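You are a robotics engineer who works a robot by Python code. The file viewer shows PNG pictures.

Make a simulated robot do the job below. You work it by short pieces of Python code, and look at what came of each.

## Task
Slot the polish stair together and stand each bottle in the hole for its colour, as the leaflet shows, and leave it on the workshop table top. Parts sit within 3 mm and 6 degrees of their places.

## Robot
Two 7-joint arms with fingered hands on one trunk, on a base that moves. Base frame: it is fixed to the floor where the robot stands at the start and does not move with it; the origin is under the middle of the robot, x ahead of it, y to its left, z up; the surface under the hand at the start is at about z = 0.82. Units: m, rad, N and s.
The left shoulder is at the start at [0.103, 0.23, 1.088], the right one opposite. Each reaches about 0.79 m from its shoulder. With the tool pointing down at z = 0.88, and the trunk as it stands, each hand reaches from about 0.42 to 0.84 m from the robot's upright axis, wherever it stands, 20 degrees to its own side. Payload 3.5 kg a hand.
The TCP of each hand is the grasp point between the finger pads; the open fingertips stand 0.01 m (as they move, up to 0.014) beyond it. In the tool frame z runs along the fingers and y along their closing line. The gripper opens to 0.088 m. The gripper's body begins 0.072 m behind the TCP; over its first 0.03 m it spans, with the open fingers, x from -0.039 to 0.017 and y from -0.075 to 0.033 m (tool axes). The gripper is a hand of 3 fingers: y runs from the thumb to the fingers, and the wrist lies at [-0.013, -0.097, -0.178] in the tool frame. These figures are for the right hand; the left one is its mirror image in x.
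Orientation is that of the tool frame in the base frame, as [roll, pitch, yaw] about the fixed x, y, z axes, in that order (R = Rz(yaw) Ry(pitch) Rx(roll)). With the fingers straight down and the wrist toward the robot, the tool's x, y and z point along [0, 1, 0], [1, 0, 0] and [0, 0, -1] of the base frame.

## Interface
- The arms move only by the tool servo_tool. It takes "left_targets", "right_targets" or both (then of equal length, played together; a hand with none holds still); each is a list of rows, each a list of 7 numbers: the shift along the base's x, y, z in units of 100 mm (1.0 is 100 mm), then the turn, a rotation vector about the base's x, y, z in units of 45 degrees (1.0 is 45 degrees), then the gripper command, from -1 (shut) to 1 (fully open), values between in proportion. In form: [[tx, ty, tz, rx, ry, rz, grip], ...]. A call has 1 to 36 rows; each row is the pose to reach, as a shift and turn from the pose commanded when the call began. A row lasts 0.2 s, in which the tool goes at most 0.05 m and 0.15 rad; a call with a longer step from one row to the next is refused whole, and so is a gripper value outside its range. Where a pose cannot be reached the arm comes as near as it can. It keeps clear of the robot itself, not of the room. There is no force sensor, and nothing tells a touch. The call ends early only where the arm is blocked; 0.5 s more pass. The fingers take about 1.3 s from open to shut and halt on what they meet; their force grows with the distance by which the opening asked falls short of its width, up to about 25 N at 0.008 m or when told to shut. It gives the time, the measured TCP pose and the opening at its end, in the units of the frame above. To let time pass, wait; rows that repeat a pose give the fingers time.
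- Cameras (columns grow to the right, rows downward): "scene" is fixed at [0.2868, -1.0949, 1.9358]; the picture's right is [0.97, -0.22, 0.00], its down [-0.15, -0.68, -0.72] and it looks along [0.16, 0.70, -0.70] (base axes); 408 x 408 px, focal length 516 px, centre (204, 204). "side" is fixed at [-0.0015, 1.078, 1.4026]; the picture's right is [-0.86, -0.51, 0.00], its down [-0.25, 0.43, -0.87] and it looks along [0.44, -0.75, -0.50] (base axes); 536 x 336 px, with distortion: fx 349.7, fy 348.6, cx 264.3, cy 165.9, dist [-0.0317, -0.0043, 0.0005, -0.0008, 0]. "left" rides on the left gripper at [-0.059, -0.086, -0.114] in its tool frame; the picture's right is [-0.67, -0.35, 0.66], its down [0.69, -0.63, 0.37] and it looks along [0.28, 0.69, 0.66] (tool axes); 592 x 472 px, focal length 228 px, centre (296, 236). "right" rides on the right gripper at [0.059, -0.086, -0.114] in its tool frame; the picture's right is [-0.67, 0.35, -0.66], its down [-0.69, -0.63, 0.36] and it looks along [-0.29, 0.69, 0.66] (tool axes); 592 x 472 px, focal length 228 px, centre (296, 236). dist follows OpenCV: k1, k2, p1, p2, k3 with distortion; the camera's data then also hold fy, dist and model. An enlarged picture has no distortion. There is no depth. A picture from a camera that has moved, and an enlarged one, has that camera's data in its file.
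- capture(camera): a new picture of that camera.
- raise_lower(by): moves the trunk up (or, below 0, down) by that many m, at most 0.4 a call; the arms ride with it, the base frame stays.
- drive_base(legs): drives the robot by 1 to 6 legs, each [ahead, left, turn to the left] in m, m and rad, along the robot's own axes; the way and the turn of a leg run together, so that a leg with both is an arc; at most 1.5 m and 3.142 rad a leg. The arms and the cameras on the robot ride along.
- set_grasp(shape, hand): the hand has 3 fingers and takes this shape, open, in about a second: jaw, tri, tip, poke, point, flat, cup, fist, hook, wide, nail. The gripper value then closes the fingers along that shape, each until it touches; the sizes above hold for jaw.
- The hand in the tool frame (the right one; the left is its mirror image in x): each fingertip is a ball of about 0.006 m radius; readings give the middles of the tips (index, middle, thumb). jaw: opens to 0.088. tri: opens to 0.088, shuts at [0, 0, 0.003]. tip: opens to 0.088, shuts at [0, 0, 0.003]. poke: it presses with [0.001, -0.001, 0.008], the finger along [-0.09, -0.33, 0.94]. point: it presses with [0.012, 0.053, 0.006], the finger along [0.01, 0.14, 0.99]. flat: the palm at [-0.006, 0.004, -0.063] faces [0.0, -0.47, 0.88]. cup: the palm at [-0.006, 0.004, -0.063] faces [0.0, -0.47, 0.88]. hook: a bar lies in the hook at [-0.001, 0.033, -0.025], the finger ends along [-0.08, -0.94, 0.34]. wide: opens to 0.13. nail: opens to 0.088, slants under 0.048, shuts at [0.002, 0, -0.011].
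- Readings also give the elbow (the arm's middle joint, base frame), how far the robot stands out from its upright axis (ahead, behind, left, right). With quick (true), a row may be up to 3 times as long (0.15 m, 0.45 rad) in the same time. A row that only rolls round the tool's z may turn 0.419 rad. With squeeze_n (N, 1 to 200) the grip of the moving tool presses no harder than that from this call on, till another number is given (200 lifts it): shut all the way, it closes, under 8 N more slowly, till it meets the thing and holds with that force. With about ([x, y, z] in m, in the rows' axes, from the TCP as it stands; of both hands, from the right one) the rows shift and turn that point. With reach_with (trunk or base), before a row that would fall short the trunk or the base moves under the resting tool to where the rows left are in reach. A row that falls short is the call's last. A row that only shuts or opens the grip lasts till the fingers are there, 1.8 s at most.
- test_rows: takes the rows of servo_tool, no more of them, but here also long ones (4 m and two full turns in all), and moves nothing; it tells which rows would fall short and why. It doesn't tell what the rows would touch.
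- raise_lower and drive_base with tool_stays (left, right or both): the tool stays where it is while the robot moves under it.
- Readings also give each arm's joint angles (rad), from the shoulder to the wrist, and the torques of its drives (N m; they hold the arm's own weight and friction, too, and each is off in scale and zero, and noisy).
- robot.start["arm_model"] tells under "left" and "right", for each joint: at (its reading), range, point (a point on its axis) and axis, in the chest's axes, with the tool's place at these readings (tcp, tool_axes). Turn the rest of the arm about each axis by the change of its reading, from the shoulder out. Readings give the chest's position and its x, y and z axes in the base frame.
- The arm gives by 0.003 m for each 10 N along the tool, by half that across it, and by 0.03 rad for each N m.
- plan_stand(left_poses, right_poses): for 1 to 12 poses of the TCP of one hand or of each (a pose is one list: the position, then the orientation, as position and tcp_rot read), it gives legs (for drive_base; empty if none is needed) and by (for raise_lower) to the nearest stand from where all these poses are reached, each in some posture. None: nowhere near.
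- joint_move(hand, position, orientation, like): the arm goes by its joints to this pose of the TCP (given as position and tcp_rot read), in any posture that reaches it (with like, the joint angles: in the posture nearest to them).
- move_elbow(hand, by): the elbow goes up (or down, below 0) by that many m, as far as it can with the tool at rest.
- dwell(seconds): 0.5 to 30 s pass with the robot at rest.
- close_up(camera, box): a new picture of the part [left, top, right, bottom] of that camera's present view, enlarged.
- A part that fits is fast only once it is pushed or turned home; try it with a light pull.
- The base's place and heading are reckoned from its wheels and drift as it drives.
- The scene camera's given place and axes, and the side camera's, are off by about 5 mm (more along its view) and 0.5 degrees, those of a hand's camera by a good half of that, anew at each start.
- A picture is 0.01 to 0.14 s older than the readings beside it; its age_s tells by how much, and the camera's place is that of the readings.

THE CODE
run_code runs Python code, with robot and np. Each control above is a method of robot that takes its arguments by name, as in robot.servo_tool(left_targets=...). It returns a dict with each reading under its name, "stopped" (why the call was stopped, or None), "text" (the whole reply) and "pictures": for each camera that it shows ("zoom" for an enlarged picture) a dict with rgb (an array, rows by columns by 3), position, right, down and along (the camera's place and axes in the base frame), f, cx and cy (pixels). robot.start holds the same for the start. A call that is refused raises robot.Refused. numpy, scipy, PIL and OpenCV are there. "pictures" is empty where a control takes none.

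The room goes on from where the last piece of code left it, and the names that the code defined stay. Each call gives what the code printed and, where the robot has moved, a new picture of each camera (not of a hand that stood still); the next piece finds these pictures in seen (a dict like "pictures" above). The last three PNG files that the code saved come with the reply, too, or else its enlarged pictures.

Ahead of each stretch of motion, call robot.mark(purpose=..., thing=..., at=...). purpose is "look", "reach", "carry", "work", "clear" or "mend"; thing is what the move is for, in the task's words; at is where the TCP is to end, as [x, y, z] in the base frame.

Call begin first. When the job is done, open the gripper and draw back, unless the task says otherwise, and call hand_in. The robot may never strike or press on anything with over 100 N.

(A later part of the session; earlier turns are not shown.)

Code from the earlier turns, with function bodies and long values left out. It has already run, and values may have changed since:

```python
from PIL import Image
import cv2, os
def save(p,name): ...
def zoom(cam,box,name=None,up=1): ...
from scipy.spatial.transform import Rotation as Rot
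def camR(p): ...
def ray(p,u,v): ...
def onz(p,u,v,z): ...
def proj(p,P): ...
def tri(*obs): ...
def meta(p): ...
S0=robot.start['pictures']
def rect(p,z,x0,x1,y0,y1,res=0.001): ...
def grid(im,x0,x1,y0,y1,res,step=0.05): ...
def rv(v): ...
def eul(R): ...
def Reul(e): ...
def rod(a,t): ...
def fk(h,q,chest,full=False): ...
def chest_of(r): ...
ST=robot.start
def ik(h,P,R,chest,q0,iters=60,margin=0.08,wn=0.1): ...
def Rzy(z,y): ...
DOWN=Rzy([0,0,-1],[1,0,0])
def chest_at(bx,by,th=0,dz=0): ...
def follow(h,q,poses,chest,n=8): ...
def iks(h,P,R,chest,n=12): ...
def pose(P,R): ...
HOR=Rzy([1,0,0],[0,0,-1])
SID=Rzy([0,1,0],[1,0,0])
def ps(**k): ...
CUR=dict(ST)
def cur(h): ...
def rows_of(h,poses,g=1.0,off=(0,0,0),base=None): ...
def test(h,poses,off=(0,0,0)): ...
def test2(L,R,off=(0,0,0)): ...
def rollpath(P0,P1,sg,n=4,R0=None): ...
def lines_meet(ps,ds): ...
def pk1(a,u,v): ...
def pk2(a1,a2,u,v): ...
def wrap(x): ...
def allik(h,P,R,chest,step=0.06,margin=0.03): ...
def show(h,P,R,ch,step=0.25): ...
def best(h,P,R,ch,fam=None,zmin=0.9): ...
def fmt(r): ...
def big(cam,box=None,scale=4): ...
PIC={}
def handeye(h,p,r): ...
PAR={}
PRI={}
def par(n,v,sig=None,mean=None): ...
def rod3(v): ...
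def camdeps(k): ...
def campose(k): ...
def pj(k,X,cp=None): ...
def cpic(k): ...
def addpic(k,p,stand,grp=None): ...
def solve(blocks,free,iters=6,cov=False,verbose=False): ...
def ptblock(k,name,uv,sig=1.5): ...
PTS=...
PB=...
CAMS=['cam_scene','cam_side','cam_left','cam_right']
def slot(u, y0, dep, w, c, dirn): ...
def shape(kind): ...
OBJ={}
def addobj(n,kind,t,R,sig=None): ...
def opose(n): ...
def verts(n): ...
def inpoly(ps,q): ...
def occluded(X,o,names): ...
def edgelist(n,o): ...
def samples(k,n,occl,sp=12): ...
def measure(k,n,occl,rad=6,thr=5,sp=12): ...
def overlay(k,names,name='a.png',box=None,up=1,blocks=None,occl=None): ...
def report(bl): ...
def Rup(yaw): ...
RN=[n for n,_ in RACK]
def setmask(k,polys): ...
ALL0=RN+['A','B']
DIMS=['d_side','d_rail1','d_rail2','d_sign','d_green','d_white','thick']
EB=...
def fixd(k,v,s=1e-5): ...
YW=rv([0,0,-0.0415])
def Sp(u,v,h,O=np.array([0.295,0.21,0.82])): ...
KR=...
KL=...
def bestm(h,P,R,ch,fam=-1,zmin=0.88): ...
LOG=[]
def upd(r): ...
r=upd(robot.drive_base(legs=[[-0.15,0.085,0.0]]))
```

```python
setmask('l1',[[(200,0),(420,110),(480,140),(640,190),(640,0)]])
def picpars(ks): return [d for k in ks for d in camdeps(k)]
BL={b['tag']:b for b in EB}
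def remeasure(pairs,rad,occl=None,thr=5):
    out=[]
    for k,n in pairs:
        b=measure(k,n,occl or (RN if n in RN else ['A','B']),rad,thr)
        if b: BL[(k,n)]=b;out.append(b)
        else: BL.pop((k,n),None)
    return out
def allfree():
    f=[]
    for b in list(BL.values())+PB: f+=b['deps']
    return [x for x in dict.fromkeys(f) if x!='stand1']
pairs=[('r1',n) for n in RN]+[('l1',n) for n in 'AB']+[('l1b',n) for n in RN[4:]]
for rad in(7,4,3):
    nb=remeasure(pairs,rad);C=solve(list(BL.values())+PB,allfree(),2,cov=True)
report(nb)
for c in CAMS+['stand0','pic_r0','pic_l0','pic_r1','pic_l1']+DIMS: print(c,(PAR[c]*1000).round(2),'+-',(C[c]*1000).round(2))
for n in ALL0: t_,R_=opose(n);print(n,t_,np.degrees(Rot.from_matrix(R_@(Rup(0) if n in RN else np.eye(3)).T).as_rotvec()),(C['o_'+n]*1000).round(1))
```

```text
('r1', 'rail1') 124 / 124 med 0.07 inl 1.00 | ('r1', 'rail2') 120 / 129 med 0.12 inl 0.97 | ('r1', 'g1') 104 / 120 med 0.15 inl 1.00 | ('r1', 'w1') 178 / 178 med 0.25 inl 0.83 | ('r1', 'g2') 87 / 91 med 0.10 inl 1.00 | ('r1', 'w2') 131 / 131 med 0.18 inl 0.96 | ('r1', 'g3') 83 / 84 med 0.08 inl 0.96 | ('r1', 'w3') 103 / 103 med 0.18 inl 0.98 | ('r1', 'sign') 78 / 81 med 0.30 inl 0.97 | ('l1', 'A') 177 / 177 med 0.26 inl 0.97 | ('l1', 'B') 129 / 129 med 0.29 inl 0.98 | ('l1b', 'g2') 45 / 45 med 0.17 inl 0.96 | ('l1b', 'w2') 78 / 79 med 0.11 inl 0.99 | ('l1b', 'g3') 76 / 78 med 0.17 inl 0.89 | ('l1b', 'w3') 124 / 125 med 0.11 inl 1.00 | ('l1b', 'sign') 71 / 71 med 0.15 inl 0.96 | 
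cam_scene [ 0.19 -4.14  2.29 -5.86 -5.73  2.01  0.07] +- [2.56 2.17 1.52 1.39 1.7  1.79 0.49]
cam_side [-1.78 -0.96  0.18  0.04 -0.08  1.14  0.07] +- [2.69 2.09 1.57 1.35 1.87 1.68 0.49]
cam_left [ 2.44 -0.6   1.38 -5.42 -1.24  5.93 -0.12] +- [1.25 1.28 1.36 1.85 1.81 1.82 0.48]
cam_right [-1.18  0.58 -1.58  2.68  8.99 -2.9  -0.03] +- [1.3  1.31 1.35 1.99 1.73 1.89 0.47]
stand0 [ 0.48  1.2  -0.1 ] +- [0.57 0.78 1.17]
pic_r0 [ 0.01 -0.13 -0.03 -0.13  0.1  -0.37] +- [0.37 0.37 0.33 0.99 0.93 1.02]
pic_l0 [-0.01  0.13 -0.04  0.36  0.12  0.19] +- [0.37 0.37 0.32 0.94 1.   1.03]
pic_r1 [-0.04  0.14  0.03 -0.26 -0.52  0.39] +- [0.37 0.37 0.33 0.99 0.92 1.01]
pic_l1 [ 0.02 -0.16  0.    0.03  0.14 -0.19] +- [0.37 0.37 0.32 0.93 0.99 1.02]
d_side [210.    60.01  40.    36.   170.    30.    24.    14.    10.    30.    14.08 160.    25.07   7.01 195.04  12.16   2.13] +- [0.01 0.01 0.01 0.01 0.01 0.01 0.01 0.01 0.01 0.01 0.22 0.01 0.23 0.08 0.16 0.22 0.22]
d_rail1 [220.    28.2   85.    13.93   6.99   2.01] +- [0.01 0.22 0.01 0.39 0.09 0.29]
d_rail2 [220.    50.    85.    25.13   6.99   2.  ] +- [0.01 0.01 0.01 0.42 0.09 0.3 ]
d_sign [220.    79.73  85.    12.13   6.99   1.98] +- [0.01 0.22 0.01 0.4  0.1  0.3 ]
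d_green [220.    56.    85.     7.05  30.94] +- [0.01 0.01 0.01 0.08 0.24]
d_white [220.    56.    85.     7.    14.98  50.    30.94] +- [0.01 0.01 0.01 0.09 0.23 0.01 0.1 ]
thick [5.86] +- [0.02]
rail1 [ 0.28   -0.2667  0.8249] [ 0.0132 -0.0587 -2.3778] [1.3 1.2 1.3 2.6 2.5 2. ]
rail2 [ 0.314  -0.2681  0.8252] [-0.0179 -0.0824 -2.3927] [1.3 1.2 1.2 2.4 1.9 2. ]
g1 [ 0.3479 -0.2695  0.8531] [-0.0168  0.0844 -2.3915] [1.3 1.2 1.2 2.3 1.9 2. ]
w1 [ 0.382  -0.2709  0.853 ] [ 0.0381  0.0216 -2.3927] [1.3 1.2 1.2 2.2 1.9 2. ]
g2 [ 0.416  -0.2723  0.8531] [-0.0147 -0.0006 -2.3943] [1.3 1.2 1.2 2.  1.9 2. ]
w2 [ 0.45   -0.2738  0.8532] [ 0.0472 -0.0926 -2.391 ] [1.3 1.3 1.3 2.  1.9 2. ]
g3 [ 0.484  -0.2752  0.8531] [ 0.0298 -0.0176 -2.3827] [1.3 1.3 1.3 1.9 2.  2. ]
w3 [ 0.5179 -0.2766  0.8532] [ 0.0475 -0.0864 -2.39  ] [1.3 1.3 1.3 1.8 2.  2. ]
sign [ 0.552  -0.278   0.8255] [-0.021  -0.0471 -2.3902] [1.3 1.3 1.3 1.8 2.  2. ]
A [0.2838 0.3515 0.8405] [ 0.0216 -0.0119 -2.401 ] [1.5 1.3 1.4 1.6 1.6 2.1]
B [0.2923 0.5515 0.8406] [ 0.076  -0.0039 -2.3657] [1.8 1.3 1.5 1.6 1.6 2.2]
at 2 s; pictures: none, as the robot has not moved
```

```python
HE={'left':[],'right':[]}
def note_he(r,pics):
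    for h in HE:
        if h in pics: HE[h].append(handeye(h,pics[h],r))
note_he(ST,S0);note_he(CUR,seen)
MIR=np.diag([-1.,1,1])
def he(h):
    ts=[t for t,R in HE['right']]+[MIR@t for t,R in HE['left']]
    Rs=[R for t,R in HE['right']]+[MIR@R@np.diag([-1.,1,1]) for t,R in HE['left']]
    t=np.mean(ts,0);R=Rot.from_matrix(np.array(Rs)).mean().as_matrix()
    return (t,R) if h=='right' else (MIR@t,MIR@R@np.diag([-1.,1,1]))
def tcp_from(h,p):
    t,R=he(h);Rt=camR(p)@R.T;return np.array(p['position'])-Rt@t,Rt
TCP={h:tcp_from(h,seen[h]) for h in HE}
CMD={h:(TCP[h][0].copy(),TCP[h][1].copy()) for h in HE};GR={'left':1.0,'right':1.0}
print(he('right'));print({h:(TCP[h][0],eul(TCP[h][1])) for h in HE})
def gw(w): return float(np.clip(w/0.044-1,-1,1))
def path(h,wps,start=None):
    P0,R0=start or CMD[h];g0=GR[h];out=[]
    for w in wps:
        P,R=np.array(w[0],float),w[1];g=w[2] if len(w)>2 and w[2] is not None else g0;st=w[3] if len(w)>3 else 0.04
        d=Rot.from_matrix(R@R0.T).as_rotvec();n=max(1,int(np.ceil(max(np.linalg.norm(P-P0)/st,np.linalg.norm(d)/min(0.14,max(st*6,0.03)))-1e-6)))
        for s in np.arange(1,n+1)/n: out.append((P0+(P-P0)*s,rv(d*s)@R0,g0+(g-g0)*s))
        P0,R0,g0=P,R,g
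    return out
def mkargs(L,R):
    n=max(len(L or []),len(R or []));a={}
    for h,p in(('left',L),('right',R)):
        if p: a[h+'_targets']=rows_of(h,list(p)+[p[-1]]*(n-len(p)),base=CMD[h])
    return a
def after(r,hs):
    upd(r);pics=r.get('pictures') or {}
    for h in hs:
        p=pics[h] if h in pics else robot.capture(camera=h)['pictures'][h]
        HE[h].append(handeye(h,p,r));TCP[h]=tcp_from(h,p)
        print(h,'tcp',TCP[h][0],'err mm',((TCP[h][0]-CMD[h][0])*1000).round(1),'deg',np.degrees(Rot.from_matrix(TCP[h][1]@CMD[h][1].T).as_rotvec()).round(2),'open',r[h+'_opening'],'q',np.round(r[h+'_joint angles'],2))
    ex=[l for l in r['text'].split('\n') if not l.startswith(('time','left_','right_','trunk travel','robot x','stands out','chest'))]
    print('t',r['time'],'chest',r['chest position'],*ex)
def play(L=None,R=None,**k):
    n=max(len(L or []),len(R or []));assert n<=36,n
    r=robot.servo_tool(**mkargs(L,R),**k);hs=[]
    for h,p in(('left',L),('right',R)):
        if p: CMD[h]=(np.array(p[-1][0],float),p[-1][1]);GR[h]=p[-1][2];hs.append(h)
    after(r,hs);return r
def tst(L=None,R=None):
    try: return '\n'.join(l for l in robot.test_rows(**mkargs(L,R))['text'].split('\n') if 'fingertips' not in l)
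    except robot.Refused as e: return 'REF '+str(e)
YW=rv([0,0,-0.0417]);DW=YW@DOWN
def objpt(n,p): t,R=opose(n);return t+R@np.array(p,float)
G=objpt('rail2',[0,0.05-0.007,0])+[0,0,0.003];print(G)
up=np.array([0,0,1.])
LW=np.array([0.44,0.47,1.02])
print(tst([(LW,DW,1)],[(G+0.07*up,DW,-0.6),(G,DW,-0.6),(G+0.10*up,DW,-1),(np.array([0.40,-0.05,0.99]),DW,-1),(Sp(0.16,0,0.16),DW,-1),(Sp(0.16,0,0.045),DW,-1)]))
```

```text
(array([ 0.0593, -0.0866, -0.1144]), array([[-0.6697, -0.6855, -0.2855],
       [ 0.3485, -0.6297,  0.6943],
       [-0.6557,  0.3655,  0.6606]]))
{'left': (array([0.3707, 0.091 , 1.1441]), array([-3.1415, -0.0008,  1.5745])), 'right': (array([ 0.2572, -0.2964,  1.1434]), array([ 3.1412, -0.0021,  1.5742]))}
[ 0.3139 -0.2681  0.8712]
every row is in reach
at 2 s; pictures: scene, side
```

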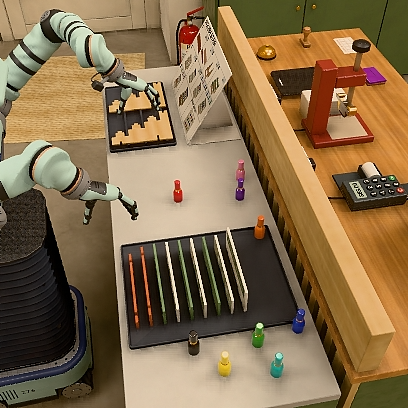

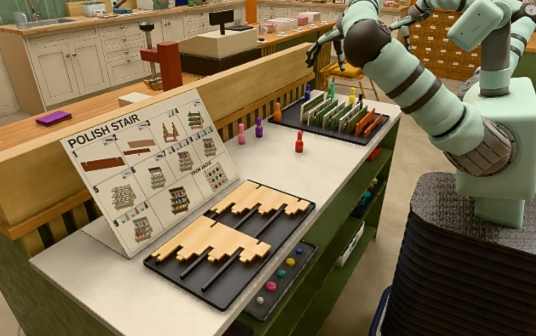

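```python
robot.mark(purpose='reach',thing='tall rail',at=[float(x) for x in G])
Rp=path('right',[(G+0.10*up,DW,gw(0.017),0.025),(G+0.035*up,DW,gw(0.017),0.022)])
Lp=path('left',[(np.array([0.40,0.44,1.10]),rv([0,0,-0.5])@DOWN,1,0.035)])
print(len(Rp),len(Lp),tst(Lp,Rp))
r=play(Lp,Rp);print(r['right_fingertips'])
```

```text
11 11 every row is in reach
left tcp [0.3965 0.4393 1.1012] err mm [-3.5 -0.7  1.2] deg [ 0.1  -0.06 -0.06] open 0.0877 q [ 1.77  1.64 -1.04  1.59  2.36 -1.55  0.4 ]
right tcp [ 0.3147 -0.2692  0.9094] err mm [ 0.8 -1.2  3.3] deg [-0.25  0.02  0.26] open 0.0172 q [ 0.52  1.93 -0.34  2.27  1.5  -1.02  1.3 ]
t 5.3 chest [-0.1052, 0.0857, 1.0681] left joints allow a turn about the tool's z of: [0.698, -2.269] right joints allow a turn about the tool's z of: [1.047, -1.92]
[[0.0048, 0.0152, 0.0032], [-0.0087, 0.0151, 0.0031], [-0.0003, -0.0157, 0.0036]]
at 5 s; pictures: scene, right, left, side
```

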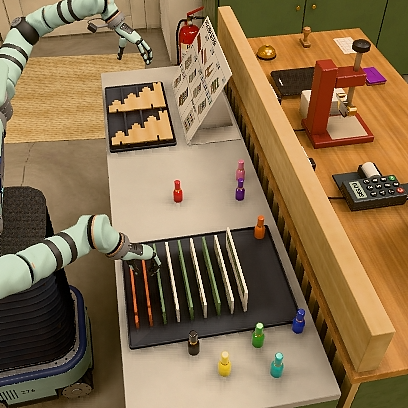

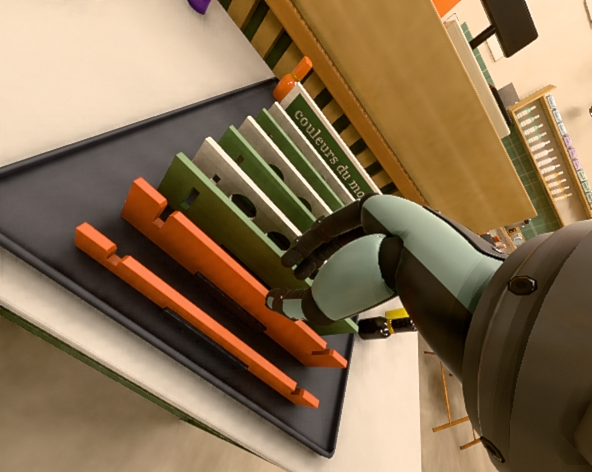

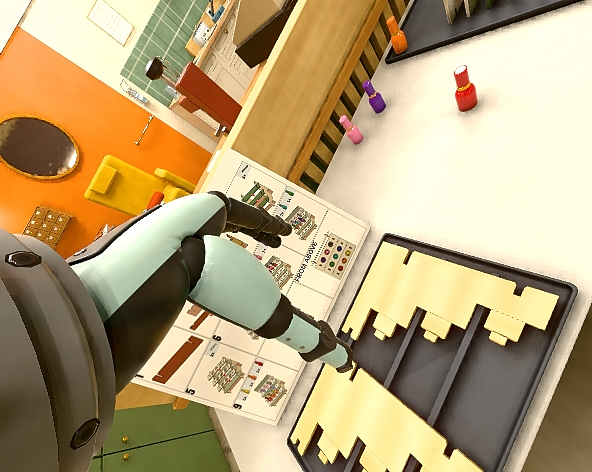

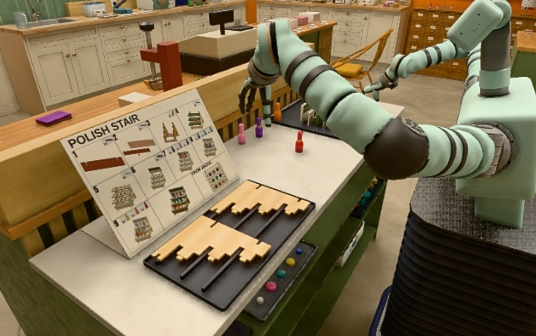

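```python
HM={'closed':[(592,215),(520,228),(500,245),(440,210),(375,188),(330,203),(278,245),(278,280),(262,288),(262,315),(320,330),(348,324),(395,303),(455,385),(465,472),(592,472)],
'open':[(592,215),(520,228),(500,245),(440,210),(375,188),(330,203),(294,222),(300,255),(318,258),(295,300),(255,325),(234,350),(240,375),(290,358),(335,335),(395,303),(455,385),(465,472),(592,472)]}
def handmask(k,kind,extra=()):
    p=PIC[k];b=S0[p['cam']];q=np.array(HM[kind],float)
    if p['cam']=='left': q[:,0]=592-q[:,0]
    q=(q-[b['cx'],b['cy']])*p['f']/b['f']+[p['cx'],p['cy']];setmask(k,[q]+list(extra))
addpic('r2',big('right',[60,70,380,420],3),1);handmask('r2','closed')
addpic('l2',big('left',[285,240,570,472],3),1);handmask('l2','open')
print(tcp_from('right',PIC['r2'])[0],tcp_from('left',PIC['l2'])[0])
pairs=[('r2',n) for n in RN]+[('l2',n) for n in 'AB']
for rad in(10,6,3):
    nb=remeasure(pairs,rad);C=solve(list(BL.values())+PB,allfree(),2,cov=True)
report(nb)
def status(extra=(),objs=()):
    for c in CAMS+list(extra): print(c,(PAR[c]*1000).round(2),'+-',(C[c]*1000).round(2))
    for n in objs: t_,R_=opose(n);print(n,t_,np.degrees(Rot.from_matrix(R_@OBJ[n].get('Rref',Rup(0) if n in RN else np.eye(3)).T).as_rotvec()).round(2),(C['o_'+n]*1000).round(1) if 'o_'+n in C else '')
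status(['stand0','pic_r0','pic_l0','pic_r1','pic_l1','pic_r2','pic_l2'],['rail1','rail2','sign','A','B'])
overlay('r2',RN,'a.png')
z=zoom('side',[355,60,435,120],'b.png',2);z=zoom('scene',[100,220,180,300],'c.png',2.5)
```

```text
[ 0.3147 -0.2692  0.9094] [0.3965 0.439  1.101 ]
('r2', 'rail1') 149 / 149 med 0.15 inl 0.99 | ('r2', 'rail2') 138 / 151 med 0.15 inl 0.99 | ('r2', 'g1') 73 / 73 med 0.26 inl 0.97 | ('r2', 'w1') 67 / 67 med 0.23 inl 0.99 | ('r2', 'g2') 46 / 51 med 0.15 inl 0.98 | ('r2', 'w2') 52 / 52 med 0.30 inl 1.00 | ('r2', 'g3') 45 / 45 med 0.08 inl 0.98 | ('r2', 'w3') 54 / 54 med 0.40 inl 0.93 | ('r2', 'sign') 55 / 55 med 0.50 inl 1.00 | ('l2', 'A') 221 / 221 med 0.13 inl 0.96 | ('l2', 'B') 189 / 189 med 0.10 inl 0.99 | 
cam_scene [-0.09 -4.43  2.47 -5.9  -6.37  1.57  0.07] +- [2.25 1.77 1.38 1.03 1.34 1.43 0.49]
cam_side [ 0.02 -0.9  -0.62 -0.17 -0.73  0.59  0.07] +- [2.02 1.69 1.23 1.03 1.39 1.38 0.48]
cam_left [ 2.38  0.44  0.86 -6.49 -1.51  5.75 -0.22] +- [1.15 1.05 1.19 1.49 1.44 1.45 0.47]
cam_right [-2.56  0.65 -2.23  2.77  8.58 -3.27 -0.08] +- [1.21 1.04 1.21 1.54 1.31 1.5  0.46]
stand0 [0.51 0.54 0.07] +- [0.53 0.67 1.02]
pic_r0 [ 0.01 -0.24  0.6  -0.26 -0.11 -0.24] +- [0.36 0.37 0.28 0.92 0.82 0.97]
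pic_l0 [-0.01  0.24 -0.04  0.42  0.03 -0.05] +- [0.36 0.37 0.31 0.87 0.97 0.98]
pic_r1 [ 0.04 -0.25  0.62 -1.26 -0.75  0.3 ] +- [0.31 0.34 0.28 0.87 0.8  0.8 ]
pic_l1 [-0.04 -0.47  0.14 -0.46 -0.02 -0.38] +- [0.35 0.34 0.28 0.82 0.9  0.79]
pic_r2 [-0.08  0.51 -1.25  1.15  0.42 -0.02] +- [0.32 0.33 0.26 0.89 0.8  0.81]
pic_l2 [ 0.14  0.17 -0.13  0.53  0.02  0.49] +- [0.38 0.36 0.34 0.94 1.   0.81]
rail1 [ 0.279  -0.2664  0.825 ] [-0.02  0.   -2.34] [1.1 1.1 1.2 2.  2.1 1.5]
rail2 [ 0.313  -0.2678  0.8254] [-0.03 -0.06 -2.35] [1.1 1.  1.2 1.6 1.6 1.5]
sign [ 0.5509 -0.2775  0.8257] [-0.02 -0.03 -2.34] [1.1 0.9 1.3 1.4 1.8 1.6]
A [0.2824 0.3516 0.8408] [ 0.03  0.   -2.34] [1.1 1.1 1.3 1.3 1.4 1.6]
B [0.2906 0.5516 0.8409] [ 0.06  0.01 -2.34] [1.2 1.1 1.4 1.3 1.4 1.6]
at 5 s; pictures: a.png, b.png, c.png
```

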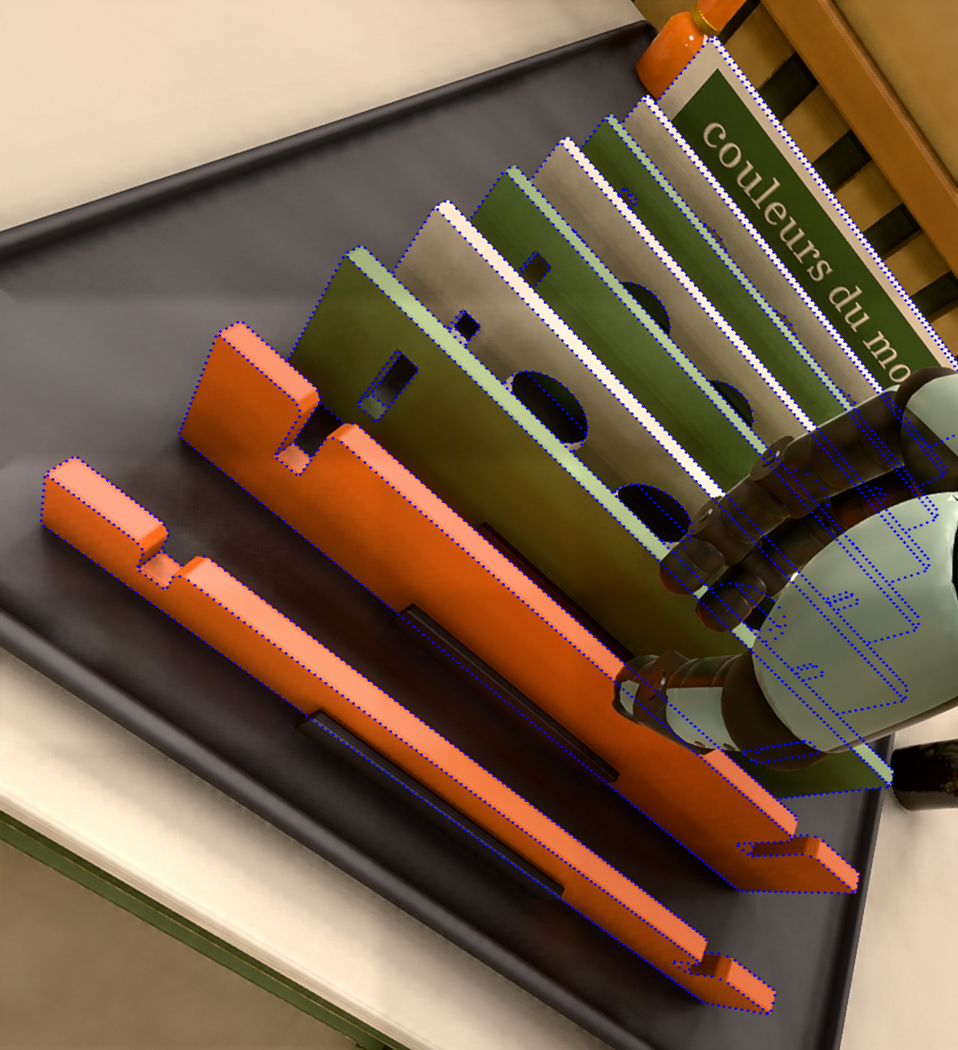

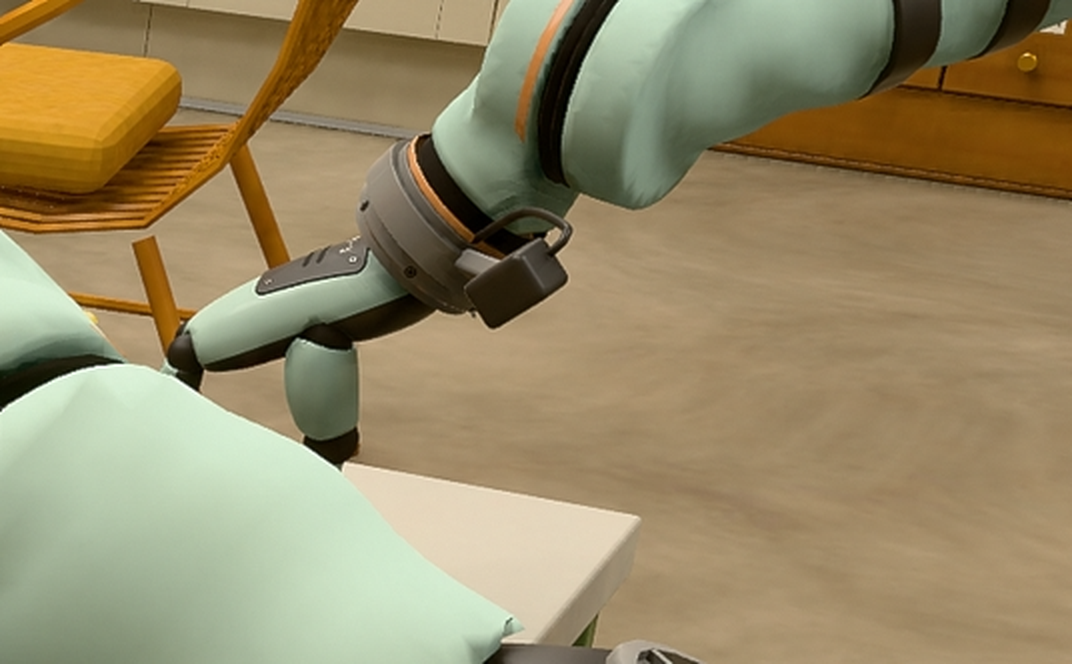

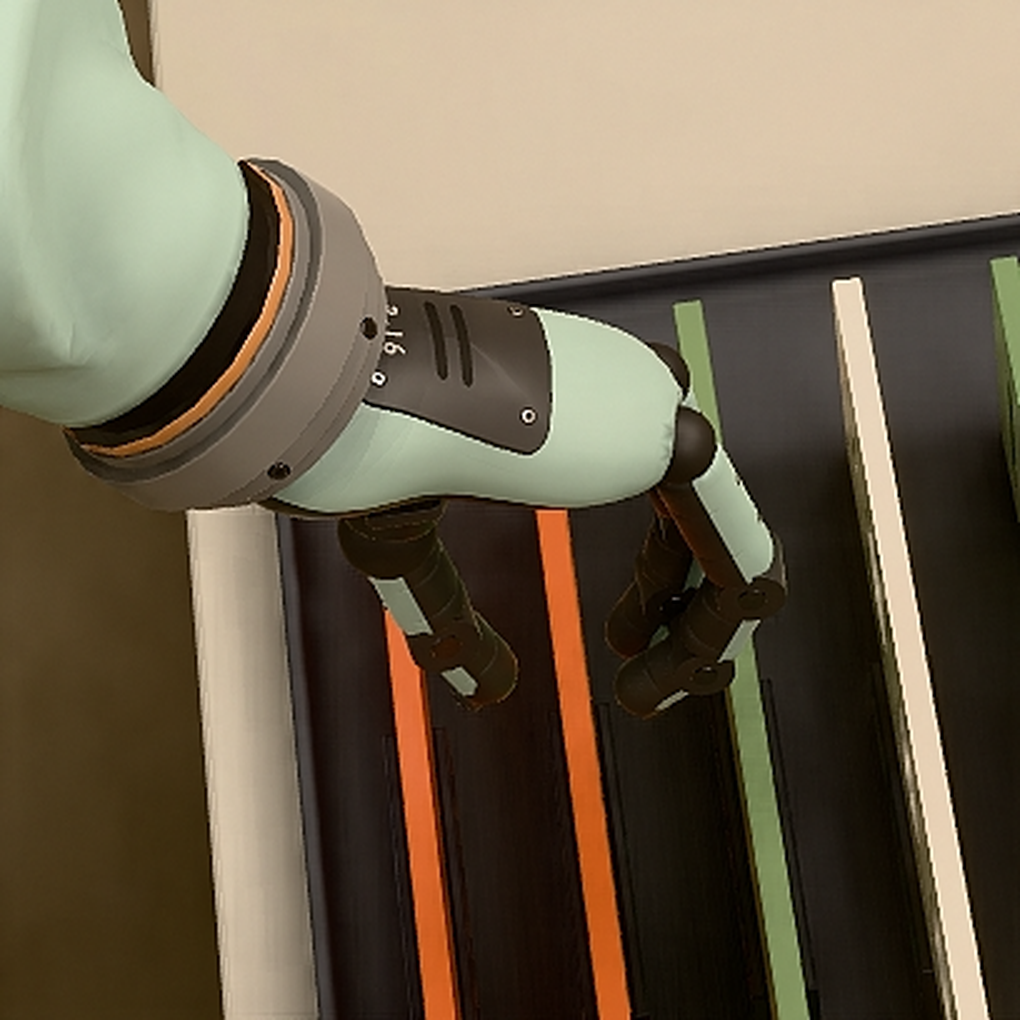

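```python
PICSIG=[0.001]*3+[0.002]*3
for k in list(PRI):
    if k.startswith('pic_'): PRI[k]=(np.zeros(6),np.array(PICSIG))
C=solve(list(BL.values())+PB,allfree(),3,cov=True);status(['stand0','pic_r0','pic_l0','pic_r1','pic_l1','pic_r2','pic_l2'],['rail2'])
def tcp_true(k):
    p=PIC[k];P,R=tcp_from(p['cam'],p);e=PAR['pic_'+p['grp']];return P+e[:3]+np.cross(e[3:],P-p['position']),rod3(e[3:])@R
addpic('scf',big('scene',[110,225,178,293],6),1)
addpic('rf',big('right',[255,195,400,335],6),1,'r2')
Pt,Rt=tcp_true('r2')
def toolgrid(k,Pt,Rt,x,name,up=1,zr=(-0.07,0.011),yr=(-0.06,0.061)):
    im=cv2.resize(PIC[k]['rgb'],None,fx=up,fy=up,interpolation=cv2.INTER_CUBIC);im=(255*(im/255.)**0.6).astype(np.uint8)
    for y in np.arange(*yr,0.01):
        a,b=pj(k,np.array([[x,y,zr[0]],[x,y,zr[1]-0.001]])@Rt.T+Pt)*up;cv2.line(im,tuple(a.astype(int).tolist()),tuple(b.astype(int).tolist()),(0,255,255),1);cv2.putText(im,'%d'%round(y*1000),tuple((b+[0,15]).astype(int).tolist()),0,0.45,(255,255,0),1)
    for z in np.arange(*zr,0.01):
        a,b=pj(k,np.array([[x,yr[0],z],[x,yr[1]-0.001,z]])@Rt.T+Pt)*up;cv2.line(im,tuple(a.astype(int).tolist()),tuple(b.astype(int).tolist()),(0,255,255),1);cv2.putText(im,'%d'%round(z*1000),tuple(b.astype(int).tolist()),0,0.45,(255,255,0),1)
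    for tp in CUR[PIC[k]['cam']+'_fingertips' if PIC[k]['cam'] in('left','right') else 'right_fingertips']:
        u=pj(k,Rt@np.array(tp)+Pt)[0]*up;d=np.linalg.norm(Rt@np.array(tp)+Pt-campose(k)[0]);cv2.circle(im,tuple(u.astype(int).tolist()),int(0.006/d*PIC[k]['f']*up),(255,0,0),1)
    Image.fromarray(im).save(name)
toolgrid('scf',Pt,Rt,-0.012,'a.png',2.5);toolgrid('rf',Pt,Rt,0.008,'b.png',1.3)
```

```text
cam_scene [ 0.43 -4.31  2.31 -5.95 -6.18  1.8   0.07] +- [2.5  2.04 1.47 1.26 1.59 1.69 0.49]
cam_side [-0.85 -0.98 -0.01 -0.03 -0.47  0.79  0.05] +- [2.39 1.97 1.42 1.29 1.67 1.58 0.48]
cam_left [ 2.04 -0.06  1.44 -6.06 -1.2   5.6  -0.2 ] +- [1.3  1.26 1.4  1.9  1.84 1.84 0.47]
cam_right [-2.03  0.45 -1.57  2.65  8.23 -2.88  0.  ] +- [1.33 1.27 1.37 1.98 1.81 1.88 0.47]
stand0 [ 0.41  0.49 -0.  ] +- [1.02 1.19 1.67]
pic_r0 [ 0.09 -0.23  0.59 -0.3  -0.14 -0.15] +- [0.85 0.85 0.6  1.37 1.24 1.6 ]
pic_l0 [-0.08  0.24 -0.01  0.32  0.01 -0.06] +- [0.85 0.85 0.64 1.35 1.47 1.61]
pic_r1 [-0.04 -0.35  0.74 -1.26 -0.72  0.47] +- [0.68 0.73 0.61 1.36 1.23 1.29]
pic_l1 [-0.09 -0.84  0.06  0.03  0.16 -0.33] +- [0.75 0.73 0.61 1.26 1.38 1.26]
pic_r2 [-0.2   0.72 -1.44  0.55 -0.22 -0.23] +- [0.68 0.7  0.59 1.33 1.22 1.29]
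pic_l2 [ 0.37  0.34 -0.25  0.93  0.18  0.51] +- [0.82 0.76 0.68 1.43 1.53 1.29]
rail2 [ 0.3137 -0.2681  0.8253] [-0.03 -0.06 -2.37] [1.2 1.2 1.2 1.8 1.8 1.8]
at 5 s; pictures: a.png, b.png
```

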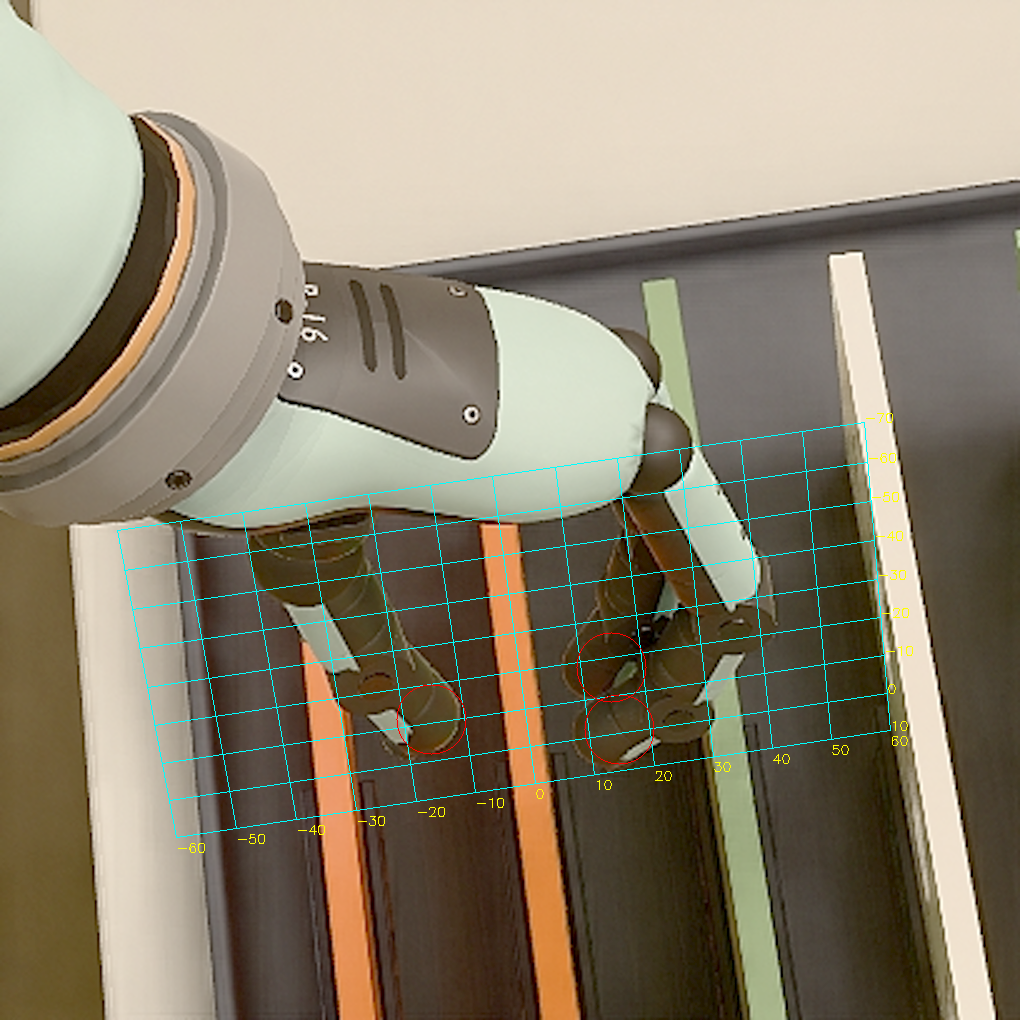

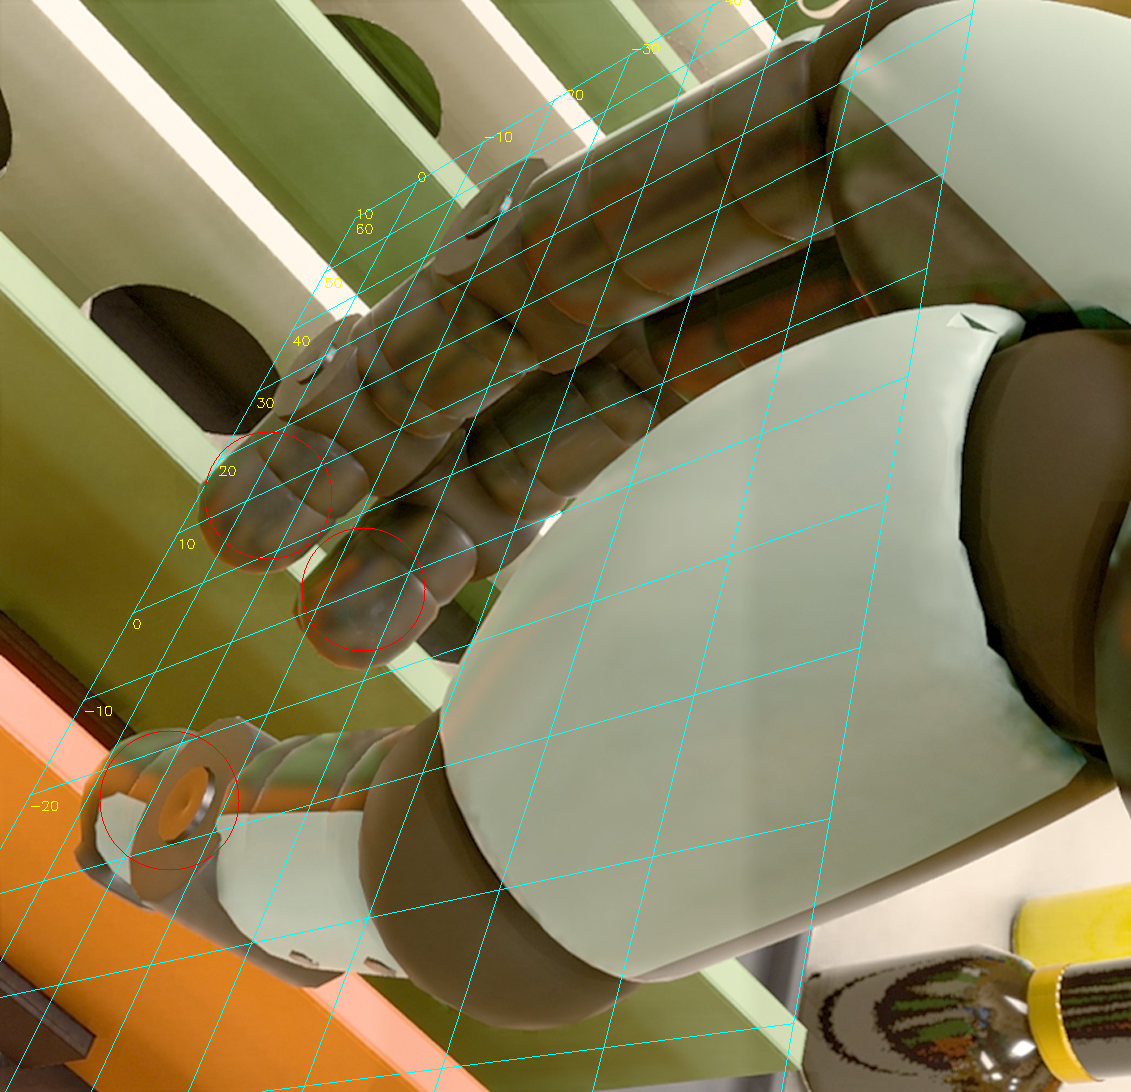

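```python
OFF={h:(np.zeros(3),np.eye(3)) for h in HE}
def setoff(h,P,R):
    OFF[h]=(CMD[h][0]-P,R.T@CMD[h][1]);print('off',h,(OFF[h][0]*1000).round(1),np.degrees(Rot.from_matrix(OFF[h][1]).as_rotvec()).round(2))
def W(h,P,R,g=None,st=0.04): return (np.array(P,float)+OFF[h][0],R@OFF[h][1],g,st)
setoff('right',*tcp_true('r2'));setoff('left',*tcp_true('l2'))
YW=rv([0,0,np.radians(-2.37)]);DW=YW@DOWN
G=objpt('rail2',[0,0.05-0.0065+0.003,-0.0007])
Rp=path('right',[W('right',G+0.016*up,DW,gw(0.0125),0.01),W('right',G,DW,None,0.006)])
r=play(R=Rp);print(r['right_fingertips'])
```

```text
off right [-0.6  0.4 -1.8] [0.01 0.22 0.25]
off left [ 3.1  0.5 -0.7] [-0.05 -0.15 -0.02]
right tcp [ 0.3117 -0.2697  0.8708] err mm [-0.7 -2.   0.8] deg [ 0.02 -0.12 -0.02] open 0.0133 q [ 0.46  1.85 -0.38  2.28  1.34 -1.01  1.38]
t 6.8 chest [-0.1049, 0.0854, 1.0681] right joints allow a turn about the tool's z of: [1.047, -0.349]
[[0.0055, 0.0117, 0.0028], [-0.0093, 0.0121, 0.0029], [0.0003, -0.013, 0.0025]]
at 7 s; pictures: scene, right, side
```

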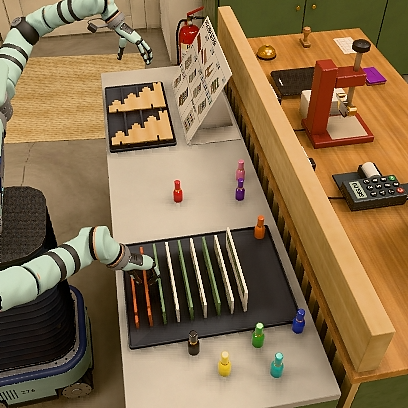

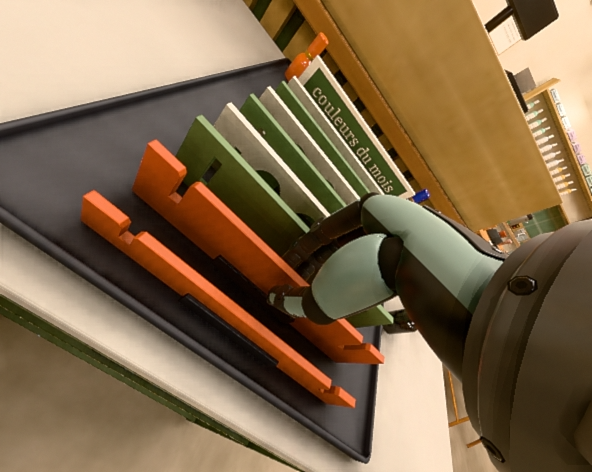

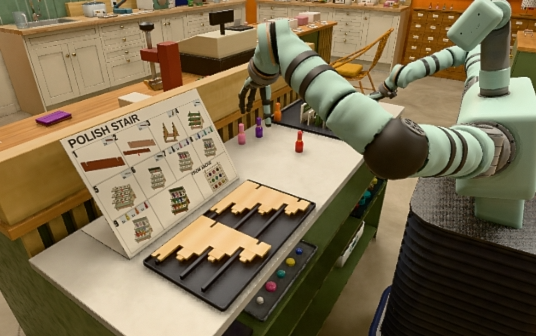

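```python
NP=[10]
def snap(cam,box,scale,mask=None,grp=None):
    NP[0]+=1;k=cam[:2]+str(NP[0]);addpic(k,big(cam,box,scale),1,grp)
    if mask: handmask(k,mask)
    return k
def fit(pairs,free,occl,rads=(10,6,3),thr=5,rep=True,extra=()):
    for rad in rads:
        bl=[b for k,n in pairs for b in [measure(k,n,occl,rad,thr)] if b]
        C=solve(bl+list(extra),free,3,cov=True)
    if rep: report(bl)
    return bl,C
def locate(h,names,box,scale=2,mask='closed',occl=None,rads=(10,6,3)):
    k=snap(h,box,scale,mask);bl,C=fit([(k,n) for n in names],['pic_'+k],occl or names,rads)
    P,R=tcp_true(k);print(k,'true tcp',P,'rot vs cmd',np.degrees(Rot.from_matrix(R@CMD[h][1].T).as_rotvec()).round(2),'pic',(PAR['pic_'+k]*1000).round(1),'+-',(C['pic_'+k]*1000).round(1))
    return k,P,R,bl
k,P,R,bl=locate('right',RN,[80,120,400,410],2)
print((P-G)*1000);setoff('right',P,R)
```

```text
('ri11', 'rail1') 131 / 132 med 0.16 inl 0.91 | ('ri11', 'rail2') 112 / 122 med 2.10 inl 0.39 | ('ri11', 'g1') 55 / 55 med 0.26 inl 0.98 | ('ri11', 'w1') 38 / 38 med 0.33 inl 1.00 | ('ri11', 'g2') 27 / 28 med 0.13 inl 0.93 | ('ri11', 'w2') 33 / 33 med 0.41 inl 0.88 | ('ri11', 'g3') 28 / 28 med 0.16 inl 1.00 | ('ri11', 'w3') 29 / 29 med 0.46 inl 1.00 | ('ri11', 'sign') 19 / 19 med 0.67 inl 1.00 | 
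ri11 true tcp [ 0.3114 -0.2691  0.8714] rot vs cmd [ 0.03 -0.    0.02] pic [-0.1  0.5  0.8  0.2  1.9  0.7] +- [0.1 0.2 0.2 1.  0.7 0.6]
[-1.5262 -1.0345 -0.3512]
off right [ 0.9  1.4 -1.5] [ 0.   -0.03  0.02]
at 7 s; pictures: 151_zoom.png, 152_zoom.png, 153_zoom.png
```

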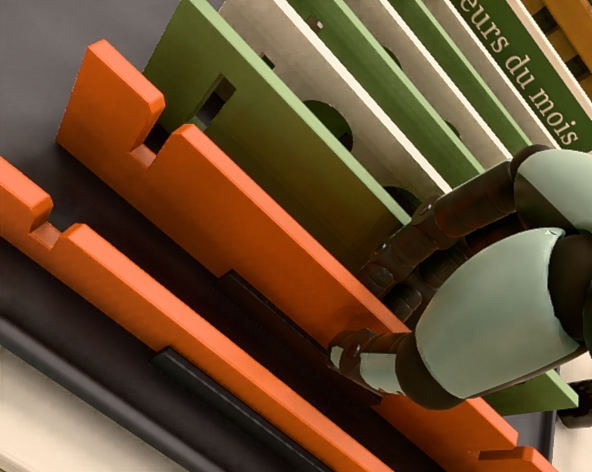

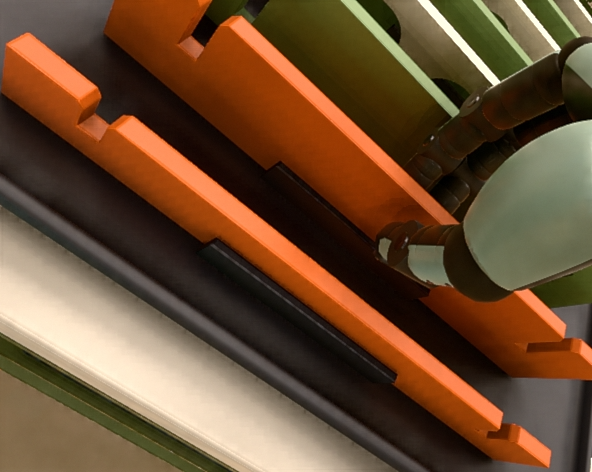

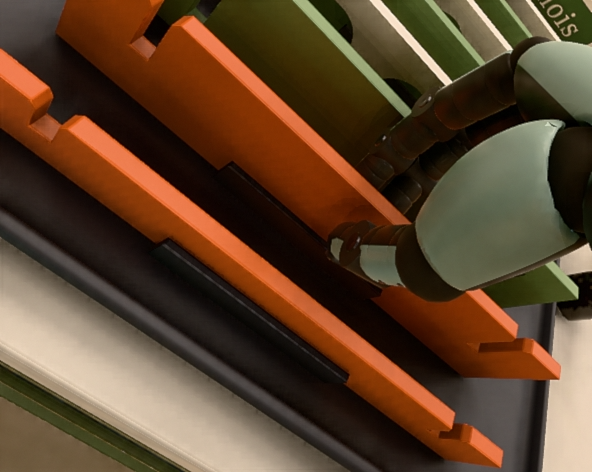

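```python
G=objpt('rail2',[0,0.05-0.0065+0.003,-0.0003])
Rp=path('right',[W('right',G,DW,None,0.01),W('right',G,DW,-1,0.01)])
r=play(R=Rp);print(r['right_fingertips'])
O=np.array([0.295,0.209,0.8215])
def Sp(u,v,h): return O+YW@np.array([u,v,h])
if r['right_opening']>0.002:
    T=Sp(0.16,0,0.0465)
    robot.mark(purpose='carry',thing='tall rail',at=[float(x) for x in T])
    Rp=path('right',[W('right',G+0.025*up,DW,-1,0.009),W('right',G+0.09*up,DW,-1,0.025),W('right',[0.345,-0.12,0.995],DW,-1,0.04),W('right',[0.42,0.13,0.995],DW,-1,0.045),W('right',T+0.10*up,DW,-1,0.03),W('right',T+0.015*up,DW,-1,0.02)])
    print(len(Rp),tst(None,Rp));r=play(R=Rp);print(r['right_fingertips'])
```

```text
right tcp [ 0.3154 -0.269   0.8711] err mm [ 1.2 -2.4  0.7] deg [-0.14  0.03  0.12] open 0.0031 q [ 0.48  1.83 -0.38  2.28  1.35 -1.05  1.36]
t 8.2 chest [-0.1047, 0.0853, 1.0681] right joints allow a turn about the tool's z of: [1.047, -0.349]
[[0.006, 0.0049, 0.0025], [-0.007, 0.0055, 0.0028], [0.0002, -0.0071, 0.0017]]
24 every row is in reach
right tcp [0.4574 0.204  0.8803] err mm [ 1.6  0.2 -1.3] deg [-0.16  0.1   0.08] open 0.0012 q [ 1.71  0.16 -1.09  1.12  1.29 -1.82  1.86]
t 13.6 chest [-0.1044, 0.0872, 1.0668] right joints allow a turn about the tool's z of: [0.524, -1.745]
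[[0.0053, 0.0056, 0.0034], [-0.0102, 0.0043, 0.0032], [0.0015, -0.0067, 0.0012]]
at 14 s; pictures: scene, right, side
```

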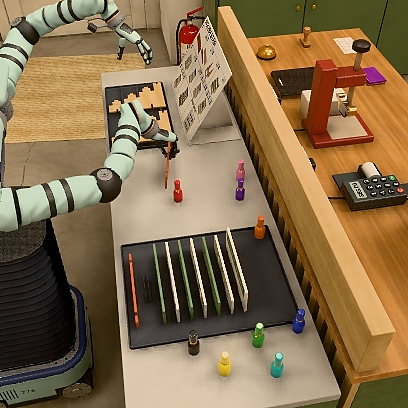

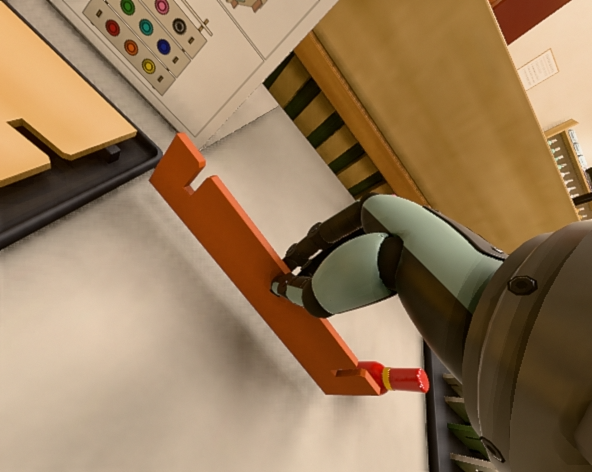

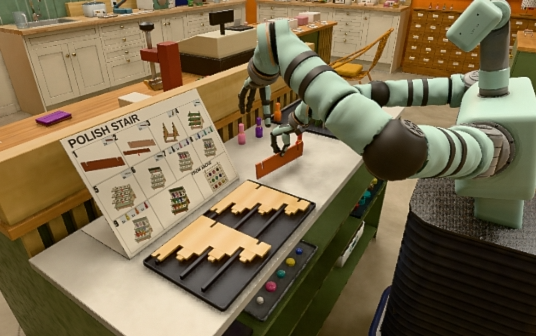

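```python
def rayplane(k,uv,P0,n):
    o,d=ray(cpic(k),*uv);return o+d*((P0-o)@n)/(d@n)
def b2k(k,uv):
    p=PIC[k];b=S0[p['cam']];return (np.array(uv,float)-[b['cx'],b['cy']])*p['f']/b['f']+[p['cx'],p['cy']]
def cornerfit(n,obs,sig=2.0):
    bl=[]
    for k,loc,uv in obs:
        bl.append(dict(f=(lambda k=k,loc=loc,uv=uv:(pj(k,objpt(n,loc))[0]-np.array(uv))/sig),deps=['o_'+n],c=5.0))
    solve(bl,['o_'+n],15);print('corner res',[np.round(b['f']()*sig,1).tolist() for b in bl])
def rebase(n,sig=None):
    t,R=opose(n);OBJ[n]['t0']=t;OBJ[n]['R0']=R;par('o_'+n,np.zeros(6),sig if sig is not None else [0.02]*3+[0.3]*3)
def oprint(n,Rref=None):
    t,R=opose(n);Rref=OBJ[n].get('Rref',np.eye(3)) if Rref is None else Rref
    print(n,'t',t,'rot',np.degrees(Rot.from_matrix(R@Rref.T).as_rotvec()).round(2))
kr=snap('right',[0,40,400,410],2,'closed');ks=snap('side',[235,125,324,181],6);kc=snap('scene',[135,130,203,198],6);kl=snap('left',[400,90,592,250],3)
addobj('R2','rail2',Sp(0.16,0,0.012),YW@Rup(0));OBJ['R2']['Rref']=YW@Rup(0)
cornerfit('R2',[(kr,(0.11,0.05,-0.003),b2k(kr,(178,133))),(kr,(0.11,0,-0.003),b2k(kr,(149,180))),(kr,(-0.11,0,-0.003),b2k(kr,(327,394))),(kr,(-0.11,0.05,-0.003),b2k(kr,(380,395))),(ks,(0.11,0,-0.003),b2k(ks,(258,179))),(ks,(-0.11,0,-0.003),b2k(ks,(303,155)))])
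rebase('R2');oprint('R2')
overlay(kr,['R2','A'],'a.png',box=[0,0,800,740]);overlay(ks,['R2'],'b.png',up=2);overlay(kl,['R2'],'c.png',up=1.5)
```

```text
corner res [[0.6, -0.3], [-0.4, 0.6], [-1.0, 1.0], [0.8, 0.8], [0.0, 0.5], [-4.4, -0.3]]
R2 t [0.4518 0.2045 0.8358] rot [  1.53   4.91 -10.02]
at 14 s; pictures: a.png, b.png, c.png
```

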